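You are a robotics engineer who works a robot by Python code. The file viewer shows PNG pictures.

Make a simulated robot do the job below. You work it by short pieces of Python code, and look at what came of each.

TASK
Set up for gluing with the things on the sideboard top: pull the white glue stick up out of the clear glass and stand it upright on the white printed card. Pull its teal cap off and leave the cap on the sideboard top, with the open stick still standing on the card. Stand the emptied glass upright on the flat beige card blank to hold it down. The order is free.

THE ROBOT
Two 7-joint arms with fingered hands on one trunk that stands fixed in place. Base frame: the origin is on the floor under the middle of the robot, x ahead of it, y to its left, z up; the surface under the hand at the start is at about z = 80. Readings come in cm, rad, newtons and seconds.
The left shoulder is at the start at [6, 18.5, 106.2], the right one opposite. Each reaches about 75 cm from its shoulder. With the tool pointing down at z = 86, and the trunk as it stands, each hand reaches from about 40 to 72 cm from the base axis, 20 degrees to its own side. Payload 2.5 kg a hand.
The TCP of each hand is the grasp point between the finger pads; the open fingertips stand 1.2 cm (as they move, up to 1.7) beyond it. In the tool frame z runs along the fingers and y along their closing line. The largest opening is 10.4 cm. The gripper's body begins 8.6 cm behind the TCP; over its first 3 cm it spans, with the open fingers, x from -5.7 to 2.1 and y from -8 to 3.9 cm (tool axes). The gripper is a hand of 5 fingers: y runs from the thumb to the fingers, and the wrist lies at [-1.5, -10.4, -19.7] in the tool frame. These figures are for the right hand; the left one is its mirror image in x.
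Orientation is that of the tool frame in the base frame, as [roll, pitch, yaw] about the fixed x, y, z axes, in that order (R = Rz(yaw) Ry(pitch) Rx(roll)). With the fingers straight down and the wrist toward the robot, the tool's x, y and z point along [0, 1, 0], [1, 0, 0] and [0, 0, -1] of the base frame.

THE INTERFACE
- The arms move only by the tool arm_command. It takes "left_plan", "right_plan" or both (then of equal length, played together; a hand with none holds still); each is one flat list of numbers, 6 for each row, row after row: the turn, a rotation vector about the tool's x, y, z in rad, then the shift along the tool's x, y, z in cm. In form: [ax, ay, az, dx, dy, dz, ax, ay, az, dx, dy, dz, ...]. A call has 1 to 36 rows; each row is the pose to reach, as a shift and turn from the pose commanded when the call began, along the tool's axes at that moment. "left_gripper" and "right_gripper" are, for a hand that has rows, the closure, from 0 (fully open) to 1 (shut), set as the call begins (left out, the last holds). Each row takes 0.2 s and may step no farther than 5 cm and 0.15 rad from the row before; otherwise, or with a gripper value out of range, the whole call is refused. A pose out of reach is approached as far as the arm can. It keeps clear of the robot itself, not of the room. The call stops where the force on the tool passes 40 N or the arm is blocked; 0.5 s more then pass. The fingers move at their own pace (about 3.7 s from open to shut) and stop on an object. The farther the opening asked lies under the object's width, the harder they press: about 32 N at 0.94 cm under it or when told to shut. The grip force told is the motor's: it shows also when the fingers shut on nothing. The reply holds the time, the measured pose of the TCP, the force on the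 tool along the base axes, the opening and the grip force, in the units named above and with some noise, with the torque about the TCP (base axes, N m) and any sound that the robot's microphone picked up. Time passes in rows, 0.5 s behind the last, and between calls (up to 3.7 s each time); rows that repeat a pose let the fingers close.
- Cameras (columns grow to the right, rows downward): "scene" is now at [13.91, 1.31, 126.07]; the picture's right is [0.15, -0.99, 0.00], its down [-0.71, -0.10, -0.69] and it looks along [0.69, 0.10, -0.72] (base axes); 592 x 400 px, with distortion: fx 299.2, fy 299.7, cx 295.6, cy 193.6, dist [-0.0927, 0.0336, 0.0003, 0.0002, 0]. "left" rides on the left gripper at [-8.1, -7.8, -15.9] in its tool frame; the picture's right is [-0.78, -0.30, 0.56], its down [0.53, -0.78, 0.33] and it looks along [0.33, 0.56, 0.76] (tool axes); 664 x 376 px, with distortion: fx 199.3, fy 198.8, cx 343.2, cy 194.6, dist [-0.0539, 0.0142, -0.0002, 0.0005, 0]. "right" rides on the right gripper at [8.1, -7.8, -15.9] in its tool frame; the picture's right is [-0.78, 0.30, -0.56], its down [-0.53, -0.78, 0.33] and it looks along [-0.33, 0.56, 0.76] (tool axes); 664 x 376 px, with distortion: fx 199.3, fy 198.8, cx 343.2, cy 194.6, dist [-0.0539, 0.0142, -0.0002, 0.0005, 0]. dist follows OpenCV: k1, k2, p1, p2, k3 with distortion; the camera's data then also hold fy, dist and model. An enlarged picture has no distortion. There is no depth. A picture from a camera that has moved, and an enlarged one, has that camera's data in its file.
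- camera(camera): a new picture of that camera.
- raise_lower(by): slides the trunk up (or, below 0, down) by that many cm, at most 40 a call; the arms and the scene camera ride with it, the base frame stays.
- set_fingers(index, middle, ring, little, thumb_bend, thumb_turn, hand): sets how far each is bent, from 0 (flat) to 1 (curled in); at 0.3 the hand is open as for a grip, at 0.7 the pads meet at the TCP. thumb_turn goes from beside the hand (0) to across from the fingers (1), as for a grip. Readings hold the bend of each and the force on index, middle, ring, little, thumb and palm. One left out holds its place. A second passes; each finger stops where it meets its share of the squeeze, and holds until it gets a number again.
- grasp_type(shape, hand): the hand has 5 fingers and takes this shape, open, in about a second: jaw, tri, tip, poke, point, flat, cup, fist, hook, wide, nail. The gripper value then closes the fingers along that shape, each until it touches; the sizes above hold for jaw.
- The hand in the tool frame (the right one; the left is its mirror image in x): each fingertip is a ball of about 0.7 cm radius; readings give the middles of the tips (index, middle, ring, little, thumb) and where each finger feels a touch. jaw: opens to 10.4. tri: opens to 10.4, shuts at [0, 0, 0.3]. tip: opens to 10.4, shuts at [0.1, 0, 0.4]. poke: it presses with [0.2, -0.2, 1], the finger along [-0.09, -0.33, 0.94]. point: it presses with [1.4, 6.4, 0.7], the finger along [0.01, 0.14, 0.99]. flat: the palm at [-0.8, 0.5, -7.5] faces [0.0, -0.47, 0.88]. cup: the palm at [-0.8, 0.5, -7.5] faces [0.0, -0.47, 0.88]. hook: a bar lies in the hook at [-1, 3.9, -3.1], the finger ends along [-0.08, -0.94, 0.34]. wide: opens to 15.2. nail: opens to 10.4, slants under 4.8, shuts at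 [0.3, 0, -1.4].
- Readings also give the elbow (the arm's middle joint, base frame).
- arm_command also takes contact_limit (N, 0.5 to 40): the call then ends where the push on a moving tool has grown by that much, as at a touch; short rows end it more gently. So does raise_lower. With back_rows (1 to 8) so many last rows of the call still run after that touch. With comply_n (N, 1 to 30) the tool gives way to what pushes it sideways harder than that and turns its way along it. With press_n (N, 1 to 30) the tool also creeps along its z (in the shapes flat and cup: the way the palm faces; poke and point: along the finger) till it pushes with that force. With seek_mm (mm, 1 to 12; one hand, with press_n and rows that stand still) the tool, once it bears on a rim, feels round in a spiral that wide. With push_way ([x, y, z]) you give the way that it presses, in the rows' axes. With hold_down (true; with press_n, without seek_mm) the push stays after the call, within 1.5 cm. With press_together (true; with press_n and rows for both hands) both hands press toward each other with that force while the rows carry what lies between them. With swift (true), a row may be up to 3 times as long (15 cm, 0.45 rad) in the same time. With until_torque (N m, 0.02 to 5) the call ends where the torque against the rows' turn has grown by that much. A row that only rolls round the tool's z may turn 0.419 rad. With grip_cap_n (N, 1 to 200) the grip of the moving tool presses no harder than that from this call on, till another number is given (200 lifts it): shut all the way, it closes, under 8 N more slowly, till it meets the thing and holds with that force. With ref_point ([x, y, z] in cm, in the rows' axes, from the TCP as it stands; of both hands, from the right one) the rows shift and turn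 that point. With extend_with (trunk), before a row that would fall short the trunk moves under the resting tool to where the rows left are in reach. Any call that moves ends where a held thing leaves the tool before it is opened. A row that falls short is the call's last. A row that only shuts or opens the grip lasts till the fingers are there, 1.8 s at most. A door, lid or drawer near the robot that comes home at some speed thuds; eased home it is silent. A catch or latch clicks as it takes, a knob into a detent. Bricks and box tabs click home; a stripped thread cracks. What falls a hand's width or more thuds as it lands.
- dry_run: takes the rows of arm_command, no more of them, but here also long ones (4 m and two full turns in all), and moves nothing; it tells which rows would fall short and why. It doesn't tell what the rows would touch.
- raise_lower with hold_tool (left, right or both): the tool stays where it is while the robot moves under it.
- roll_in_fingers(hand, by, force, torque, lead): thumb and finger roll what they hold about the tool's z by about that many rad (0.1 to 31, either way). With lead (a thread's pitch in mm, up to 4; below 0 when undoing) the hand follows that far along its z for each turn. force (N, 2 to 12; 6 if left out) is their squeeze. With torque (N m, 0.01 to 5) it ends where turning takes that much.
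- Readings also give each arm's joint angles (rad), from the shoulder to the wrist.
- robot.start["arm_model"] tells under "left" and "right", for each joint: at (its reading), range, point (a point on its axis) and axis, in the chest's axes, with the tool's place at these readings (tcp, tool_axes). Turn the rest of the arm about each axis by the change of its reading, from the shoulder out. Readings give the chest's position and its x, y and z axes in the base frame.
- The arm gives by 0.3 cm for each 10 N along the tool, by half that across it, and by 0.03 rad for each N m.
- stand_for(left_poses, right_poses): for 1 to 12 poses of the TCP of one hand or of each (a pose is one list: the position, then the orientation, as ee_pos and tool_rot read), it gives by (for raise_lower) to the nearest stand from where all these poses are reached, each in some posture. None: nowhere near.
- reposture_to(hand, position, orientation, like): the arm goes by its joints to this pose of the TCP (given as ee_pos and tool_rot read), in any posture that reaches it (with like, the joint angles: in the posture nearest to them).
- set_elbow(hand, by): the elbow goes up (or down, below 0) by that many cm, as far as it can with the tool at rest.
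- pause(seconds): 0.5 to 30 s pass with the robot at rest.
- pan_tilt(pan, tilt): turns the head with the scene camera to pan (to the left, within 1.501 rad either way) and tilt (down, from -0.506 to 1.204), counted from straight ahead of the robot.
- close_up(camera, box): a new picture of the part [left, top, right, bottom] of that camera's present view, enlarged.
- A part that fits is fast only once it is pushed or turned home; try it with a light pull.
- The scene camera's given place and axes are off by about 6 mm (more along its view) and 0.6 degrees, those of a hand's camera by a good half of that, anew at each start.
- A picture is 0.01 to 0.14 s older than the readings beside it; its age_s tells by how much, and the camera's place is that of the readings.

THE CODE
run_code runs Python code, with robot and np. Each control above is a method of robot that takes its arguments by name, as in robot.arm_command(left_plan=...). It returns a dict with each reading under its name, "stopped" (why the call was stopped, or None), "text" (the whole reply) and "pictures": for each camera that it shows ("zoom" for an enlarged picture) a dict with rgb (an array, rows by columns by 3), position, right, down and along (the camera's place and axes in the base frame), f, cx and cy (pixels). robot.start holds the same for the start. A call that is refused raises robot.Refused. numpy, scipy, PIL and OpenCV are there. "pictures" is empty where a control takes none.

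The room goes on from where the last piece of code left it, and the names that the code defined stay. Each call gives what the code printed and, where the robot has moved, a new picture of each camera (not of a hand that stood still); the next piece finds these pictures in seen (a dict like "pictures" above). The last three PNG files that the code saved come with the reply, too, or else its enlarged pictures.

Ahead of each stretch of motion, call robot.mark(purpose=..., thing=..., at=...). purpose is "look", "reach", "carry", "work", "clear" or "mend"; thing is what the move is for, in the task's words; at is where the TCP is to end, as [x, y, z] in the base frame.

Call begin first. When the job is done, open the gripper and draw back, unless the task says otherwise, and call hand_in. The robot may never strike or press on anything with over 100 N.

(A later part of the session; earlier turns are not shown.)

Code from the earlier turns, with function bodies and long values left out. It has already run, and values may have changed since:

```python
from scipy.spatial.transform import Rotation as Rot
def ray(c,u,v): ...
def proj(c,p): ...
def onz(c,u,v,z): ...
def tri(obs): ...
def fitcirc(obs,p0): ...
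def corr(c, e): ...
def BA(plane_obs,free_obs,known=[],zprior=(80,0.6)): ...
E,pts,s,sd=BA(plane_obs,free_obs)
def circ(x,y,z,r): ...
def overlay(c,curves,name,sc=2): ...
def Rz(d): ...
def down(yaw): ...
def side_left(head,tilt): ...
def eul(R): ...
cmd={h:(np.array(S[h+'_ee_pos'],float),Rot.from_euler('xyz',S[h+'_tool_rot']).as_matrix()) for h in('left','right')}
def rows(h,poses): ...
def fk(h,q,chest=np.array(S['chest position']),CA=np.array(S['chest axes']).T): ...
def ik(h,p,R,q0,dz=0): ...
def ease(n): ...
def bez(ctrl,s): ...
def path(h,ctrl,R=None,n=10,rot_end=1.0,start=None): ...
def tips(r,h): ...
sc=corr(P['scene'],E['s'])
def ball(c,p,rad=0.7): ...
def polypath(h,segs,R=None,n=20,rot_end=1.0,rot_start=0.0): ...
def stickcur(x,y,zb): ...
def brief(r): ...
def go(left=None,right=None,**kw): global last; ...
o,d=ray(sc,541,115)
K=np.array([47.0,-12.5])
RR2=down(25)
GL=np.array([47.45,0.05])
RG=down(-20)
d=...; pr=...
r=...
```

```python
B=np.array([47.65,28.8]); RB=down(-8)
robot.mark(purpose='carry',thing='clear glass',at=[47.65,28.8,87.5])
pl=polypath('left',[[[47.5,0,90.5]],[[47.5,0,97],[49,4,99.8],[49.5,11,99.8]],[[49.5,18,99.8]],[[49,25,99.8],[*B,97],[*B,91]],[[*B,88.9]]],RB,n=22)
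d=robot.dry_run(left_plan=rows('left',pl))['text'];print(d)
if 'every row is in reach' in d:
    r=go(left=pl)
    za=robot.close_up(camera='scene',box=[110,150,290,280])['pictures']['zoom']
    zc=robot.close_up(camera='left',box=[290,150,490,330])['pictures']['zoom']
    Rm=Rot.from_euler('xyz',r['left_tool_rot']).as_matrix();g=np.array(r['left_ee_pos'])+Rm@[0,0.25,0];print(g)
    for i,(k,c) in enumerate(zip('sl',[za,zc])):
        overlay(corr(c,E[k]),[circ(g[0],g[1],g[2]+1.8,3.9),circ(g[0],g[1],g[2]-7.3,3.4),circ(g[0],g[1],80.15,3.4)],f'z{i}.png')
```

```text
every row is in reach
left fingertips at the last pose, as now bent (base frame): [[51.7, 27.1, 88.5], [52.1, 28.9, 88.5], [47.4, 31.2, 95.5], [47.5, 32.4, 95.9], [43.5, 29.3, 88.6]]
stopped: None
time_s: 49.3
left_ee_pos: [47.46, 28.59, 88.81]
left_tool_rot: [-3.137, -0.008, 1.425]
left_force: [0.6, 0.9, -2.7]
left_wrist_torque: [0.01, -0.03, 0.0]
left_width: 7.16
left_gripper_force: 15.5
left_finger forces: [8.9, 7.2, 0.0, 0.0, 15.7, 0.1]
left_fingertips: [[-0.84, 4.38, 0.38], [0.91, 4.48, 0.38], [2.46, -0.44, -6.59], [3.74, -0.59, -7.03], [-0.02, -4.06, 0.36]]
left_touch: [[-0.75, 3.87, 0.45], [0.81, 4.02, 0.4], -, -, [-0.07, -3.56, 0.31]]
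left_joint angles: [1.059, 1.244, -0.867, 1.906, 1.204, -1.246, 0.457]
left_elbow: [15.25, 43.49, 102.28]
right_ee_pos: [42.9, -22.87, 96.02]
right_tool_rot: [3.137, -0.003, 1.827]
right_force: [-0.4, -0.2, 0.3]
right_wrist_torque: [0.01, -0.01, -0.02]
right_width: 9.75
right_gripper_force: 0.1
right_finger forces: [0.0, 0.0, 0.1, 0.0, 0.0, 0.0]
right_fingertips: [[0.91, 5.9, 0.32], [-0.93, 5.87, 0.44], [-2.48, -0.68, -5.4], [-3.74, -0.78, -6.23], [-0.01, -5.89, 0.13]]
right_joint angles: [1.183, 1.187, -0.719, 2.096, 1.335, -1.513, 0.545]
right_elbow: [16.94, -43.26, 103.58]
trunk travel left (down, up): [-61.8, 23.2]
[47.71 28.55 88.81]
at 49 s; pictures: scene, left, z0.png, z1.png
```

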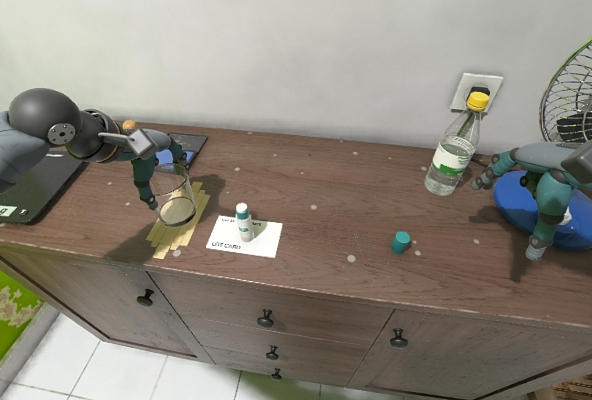

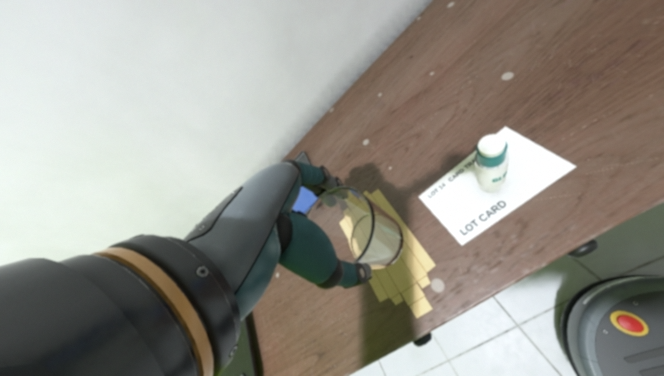

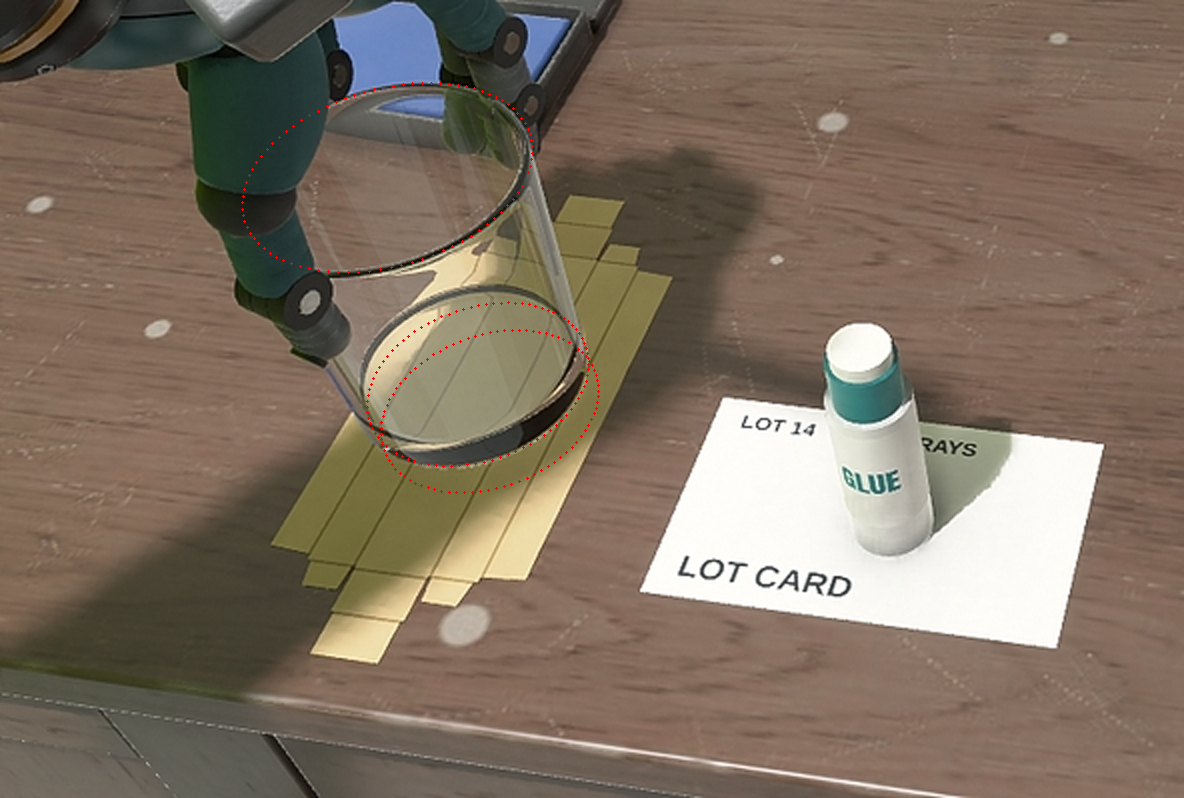

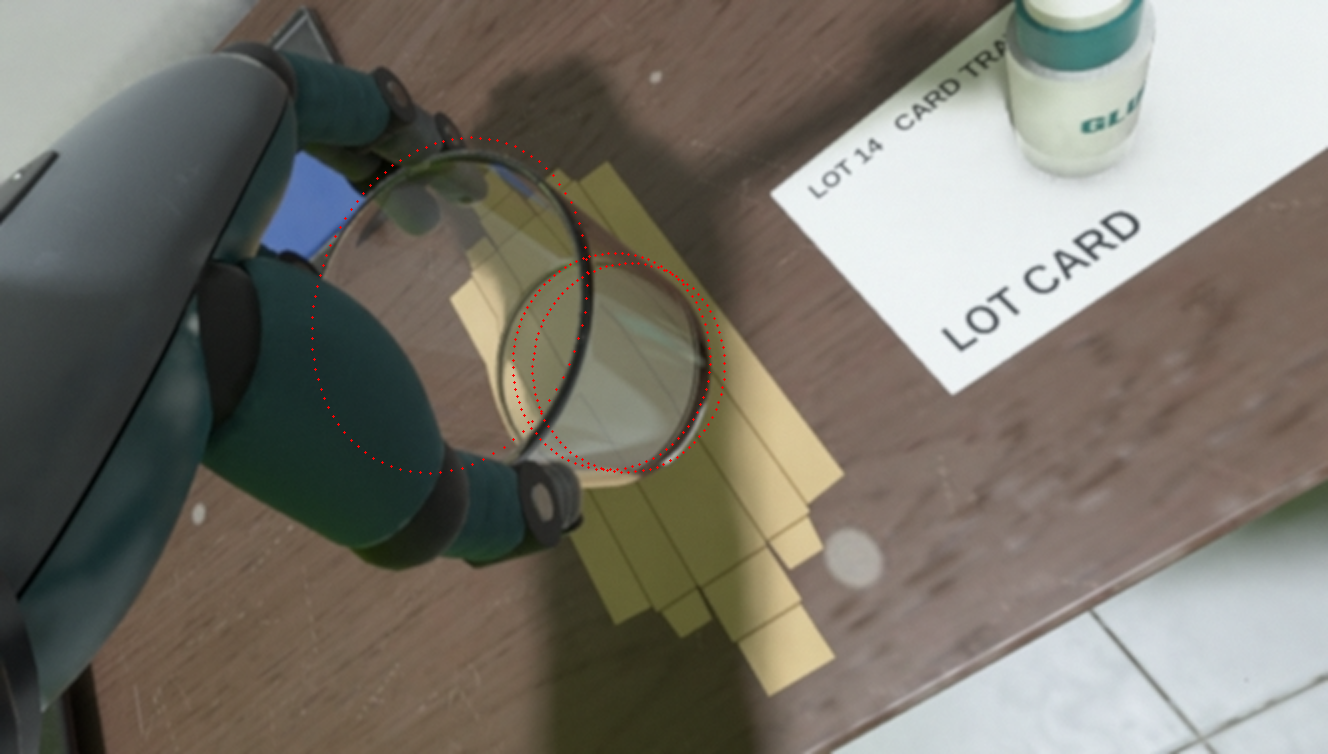

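```python
r=go(left=[(np.array([*B,z]),RB) for z in (88.55,88.2,87.95,87.75,87.6,87.45,87.3,87.15,87.0,86.85,86.7)],contact_limit=4)
if r['stopped'] and r['left_ee_pos'][2]<87.8:
    robot.mark(purpose='clear',thing='clear glass',at=[44,32,101])
    r=go(left=[cmd['left']]*4,left_gripper=0.0)
    if r['left_width']>9.3:
        p0=cmd['left'][0]
        r=go(left=polypath('left',[[p0+[0,0,5]],[p0+[0,0,11],[44,32,101]]],down(-8),n=11))
za=robot.close_up(camera='scene',box=[110,150,290,280])['pictures']['zoom']
zc=robot.close_up(camera='left',box=[340,130,560,320])['pictures']['zoom']
zb=robot.close_up(camera='scene',box=[340,190,460,290])['pictures']['zoom']
```

```text
stopped: stopped in row 9 (left hand): the force on the tool changed by as much as was asked; the commanded pose now lies on the row's line, as far along as the tool got
time_s: 53.7
left_ee_pos: [47.45, 28.73, 87.47]
left_tool_rot: [-3.135, -0.007, 1.425]
left_force: [0.8, -1.2, -0.8]
left_wrist_torque: [0.0, 0.01, 0.0]
left_width: 7.1
left_gripper_force: 15.8
left_finger forces: [8.6, 7.4, 0.0, 0.1, 15.6, 0.0]
left_fingertips: [[-0.79, 4.28, 0.35], [0.98, 4.35, 0.4], [2.46, -0.44, -6.59], [3.74, -0.59, -7.03], [-0.01, -4.23, 0.29]]
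left_touch: [[-0.76, 3.96, 0.39], [0.7, 3.92, 0.39], -, -, [0.05, -3.69, 0.28]]
left_joint angles: [1.025, 1.246, -0.878, 1.901, 1.183, -1.204, 0.461]
left_elbow: [15.42, 43.67, 102.03]
right_ee_pos: [42.89, -22.88, 96.0]
right_tool_rot: [3.137, -0.003, 1.827]
right_force: [-0.4, 0.5, 0.5]
right_wrist_torque: [0.0, -0.02, 0.02]
right_width: 9.75
right_gripper_force: 0.1
right_finger forces: [0.1, 0.0, 0.0, 0.0, 0.0, 0.0]
right_fingertips: [[0.91, 5.9, 0.32], [-0.93, 5.87, 0.44], [-2.48, -0.68, -5.4], [-3.74, -0.78, -6.23], [-0.01, -5.89, 0.13]]
right_joint angles: [1.183, 1.185, -0.721, 2.096, 1.335, -1.513, 0.543]
right_elbow: [16.94, -43.26, 103.58]
trunk travel left (down, up): [-61.8, 23.2]
stopped in row 9 (left hand): the force on the tool changed by as much as was asked; the commanded pose now lies on the row's line, as far along as the tool got
stopped: None
time_s: 56.7
left_ee_pos: [47.56, 28.62, 87.33]
left_tool_rot: [-3.137, -0.007, 1.426]
left_force: [0.3, 0.2, -0.2]
left_mean force: [0.2, 0.05, -0.15]
left_wrist_torque: [0.01, 0.01, 0.06]
left_width: 9.78
left_gripper_force: 0.1
left_finger forces: [0.0, 0.1, 0.0, 0.0, 0.1, 0.0]
left_fingertips: [[-0.86, 5.74, 0.27], [0.92, 5.9, 0.32], [2.55, -0.74, -5.62], [3.61, -0.85, -6.25], [-0.01, -5.92, 0.06]]
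left_joint angles: [1.021, 1.251, -0.878, 1.906, 1.182, -1.201, 0.463]
left_elbow: [15.3, 43.63, 102.25]
right_ee_pos: [42.89, -22.89, 96.02]
right_tool_rot: [3.137, -0.003, 1.827]
right_force: [-0.8, 0.2, 0.1]
right_mean force: [0.1, -0.03, -0.08]
right_wrist_torque: [0.01, -0.02, 0.05]
right_width: 9.75
right_gripper_force: 0.1
right_finger forces: [0.1, 0.0, 0.0, 0.0, 0.1, 0.1]
right_fingertips: [[0.91, 5.9, 0.32], [-0.93, 5.87, 0.44], [-2.48, -0.68, -5.4], [-3.74, -0.78, -6.23], [-0.01, -5.89, 0.13]]
right_joint angles: [1.183, 1.185, -0.721, 2.096, 1.335, -1.513, 0.543]
right_elbow: [16.94, -43.26, 103.58]
trunk travel left (down, up): [-61.8, 23.2]
stopped: None
time_s: 59.3
left_ee_pos: [44.09, 32.02, 100.97]
left_tool_rot: [-3.139, 0.001, 1.436]
left_force: [-0.1, 0.5, -0.4]
left_wrist_torque: [0.01, -0.02, 0.0]
left_width: 9.78
left_gripper_force: 0.2
left_finger forces: [0.0, 0.0, 0.0, 0.0, 0.0, 0.0]
left_fingertips: [[-0.86, 5.74, 0.27], [0.92, 5.9, 0.32], [2.55, -0.74, -5.62], [3.61, -0.85, -6.25], [-0.01, -5.92, 0.06]]
left_joint angles: [1.321, 1.276, -0.696, 1.827, 1.426, -1.597, 0.333]
left_elbow: [15.46, 44.13, 105.57]
right_ee_pos: [42.89, -22.88, 96.02]
right_tool_rot: [3.137, -0.003, 1.827]
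right_force: [0.4, 0.2, -0.4]
right_wrist_torque: [0.02, -0.03, -0.01]
right_width: 9.75
right_gripper_force: 0.1
right_finger forces: [0.0, 0.0, 0.0, 0.0, 0.0, 0.0]
right_fingertips: [[0.91, 5.9, 0.32], [-0.93, 5.87, 0.44], [-2.48, -0.68, -5.4], [-3.74, -0.78, -6.23], [-0.01, -5.89, 0.13]]
right_joint angles: [1.183, 1.185, -0.721, 2.094, 1.335, -1.513, 0.543]
right_elbow: [16.94, -43.26, 103.58]
trunk travel left (down, up): [-61.8, 23.2]
at 59 s; pictures: scene, left, 082_zoom.png, 083_zoom.png, 084_zoom.png
```

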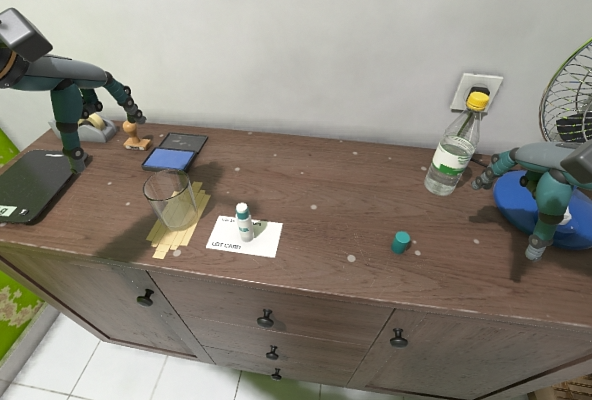

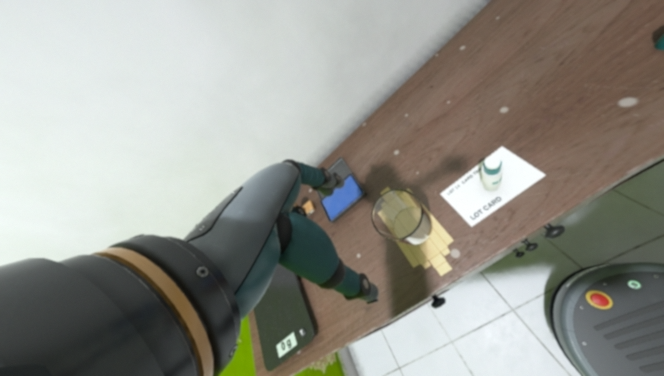

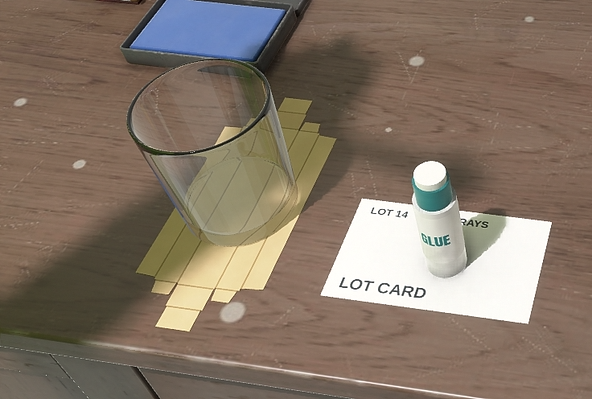

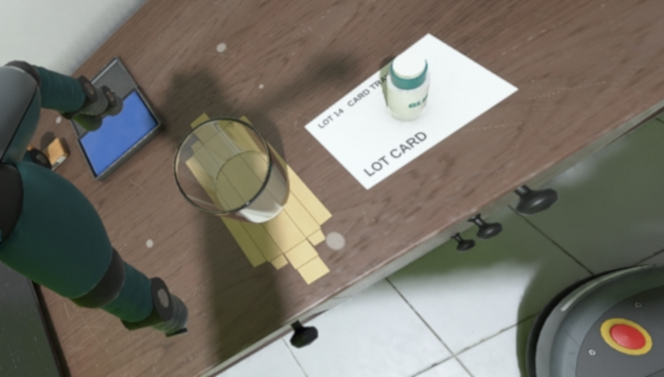

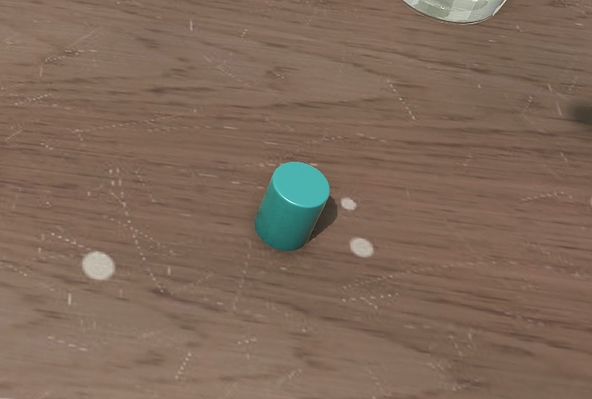

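Request:
hand_in()

```text
Handed in.
```

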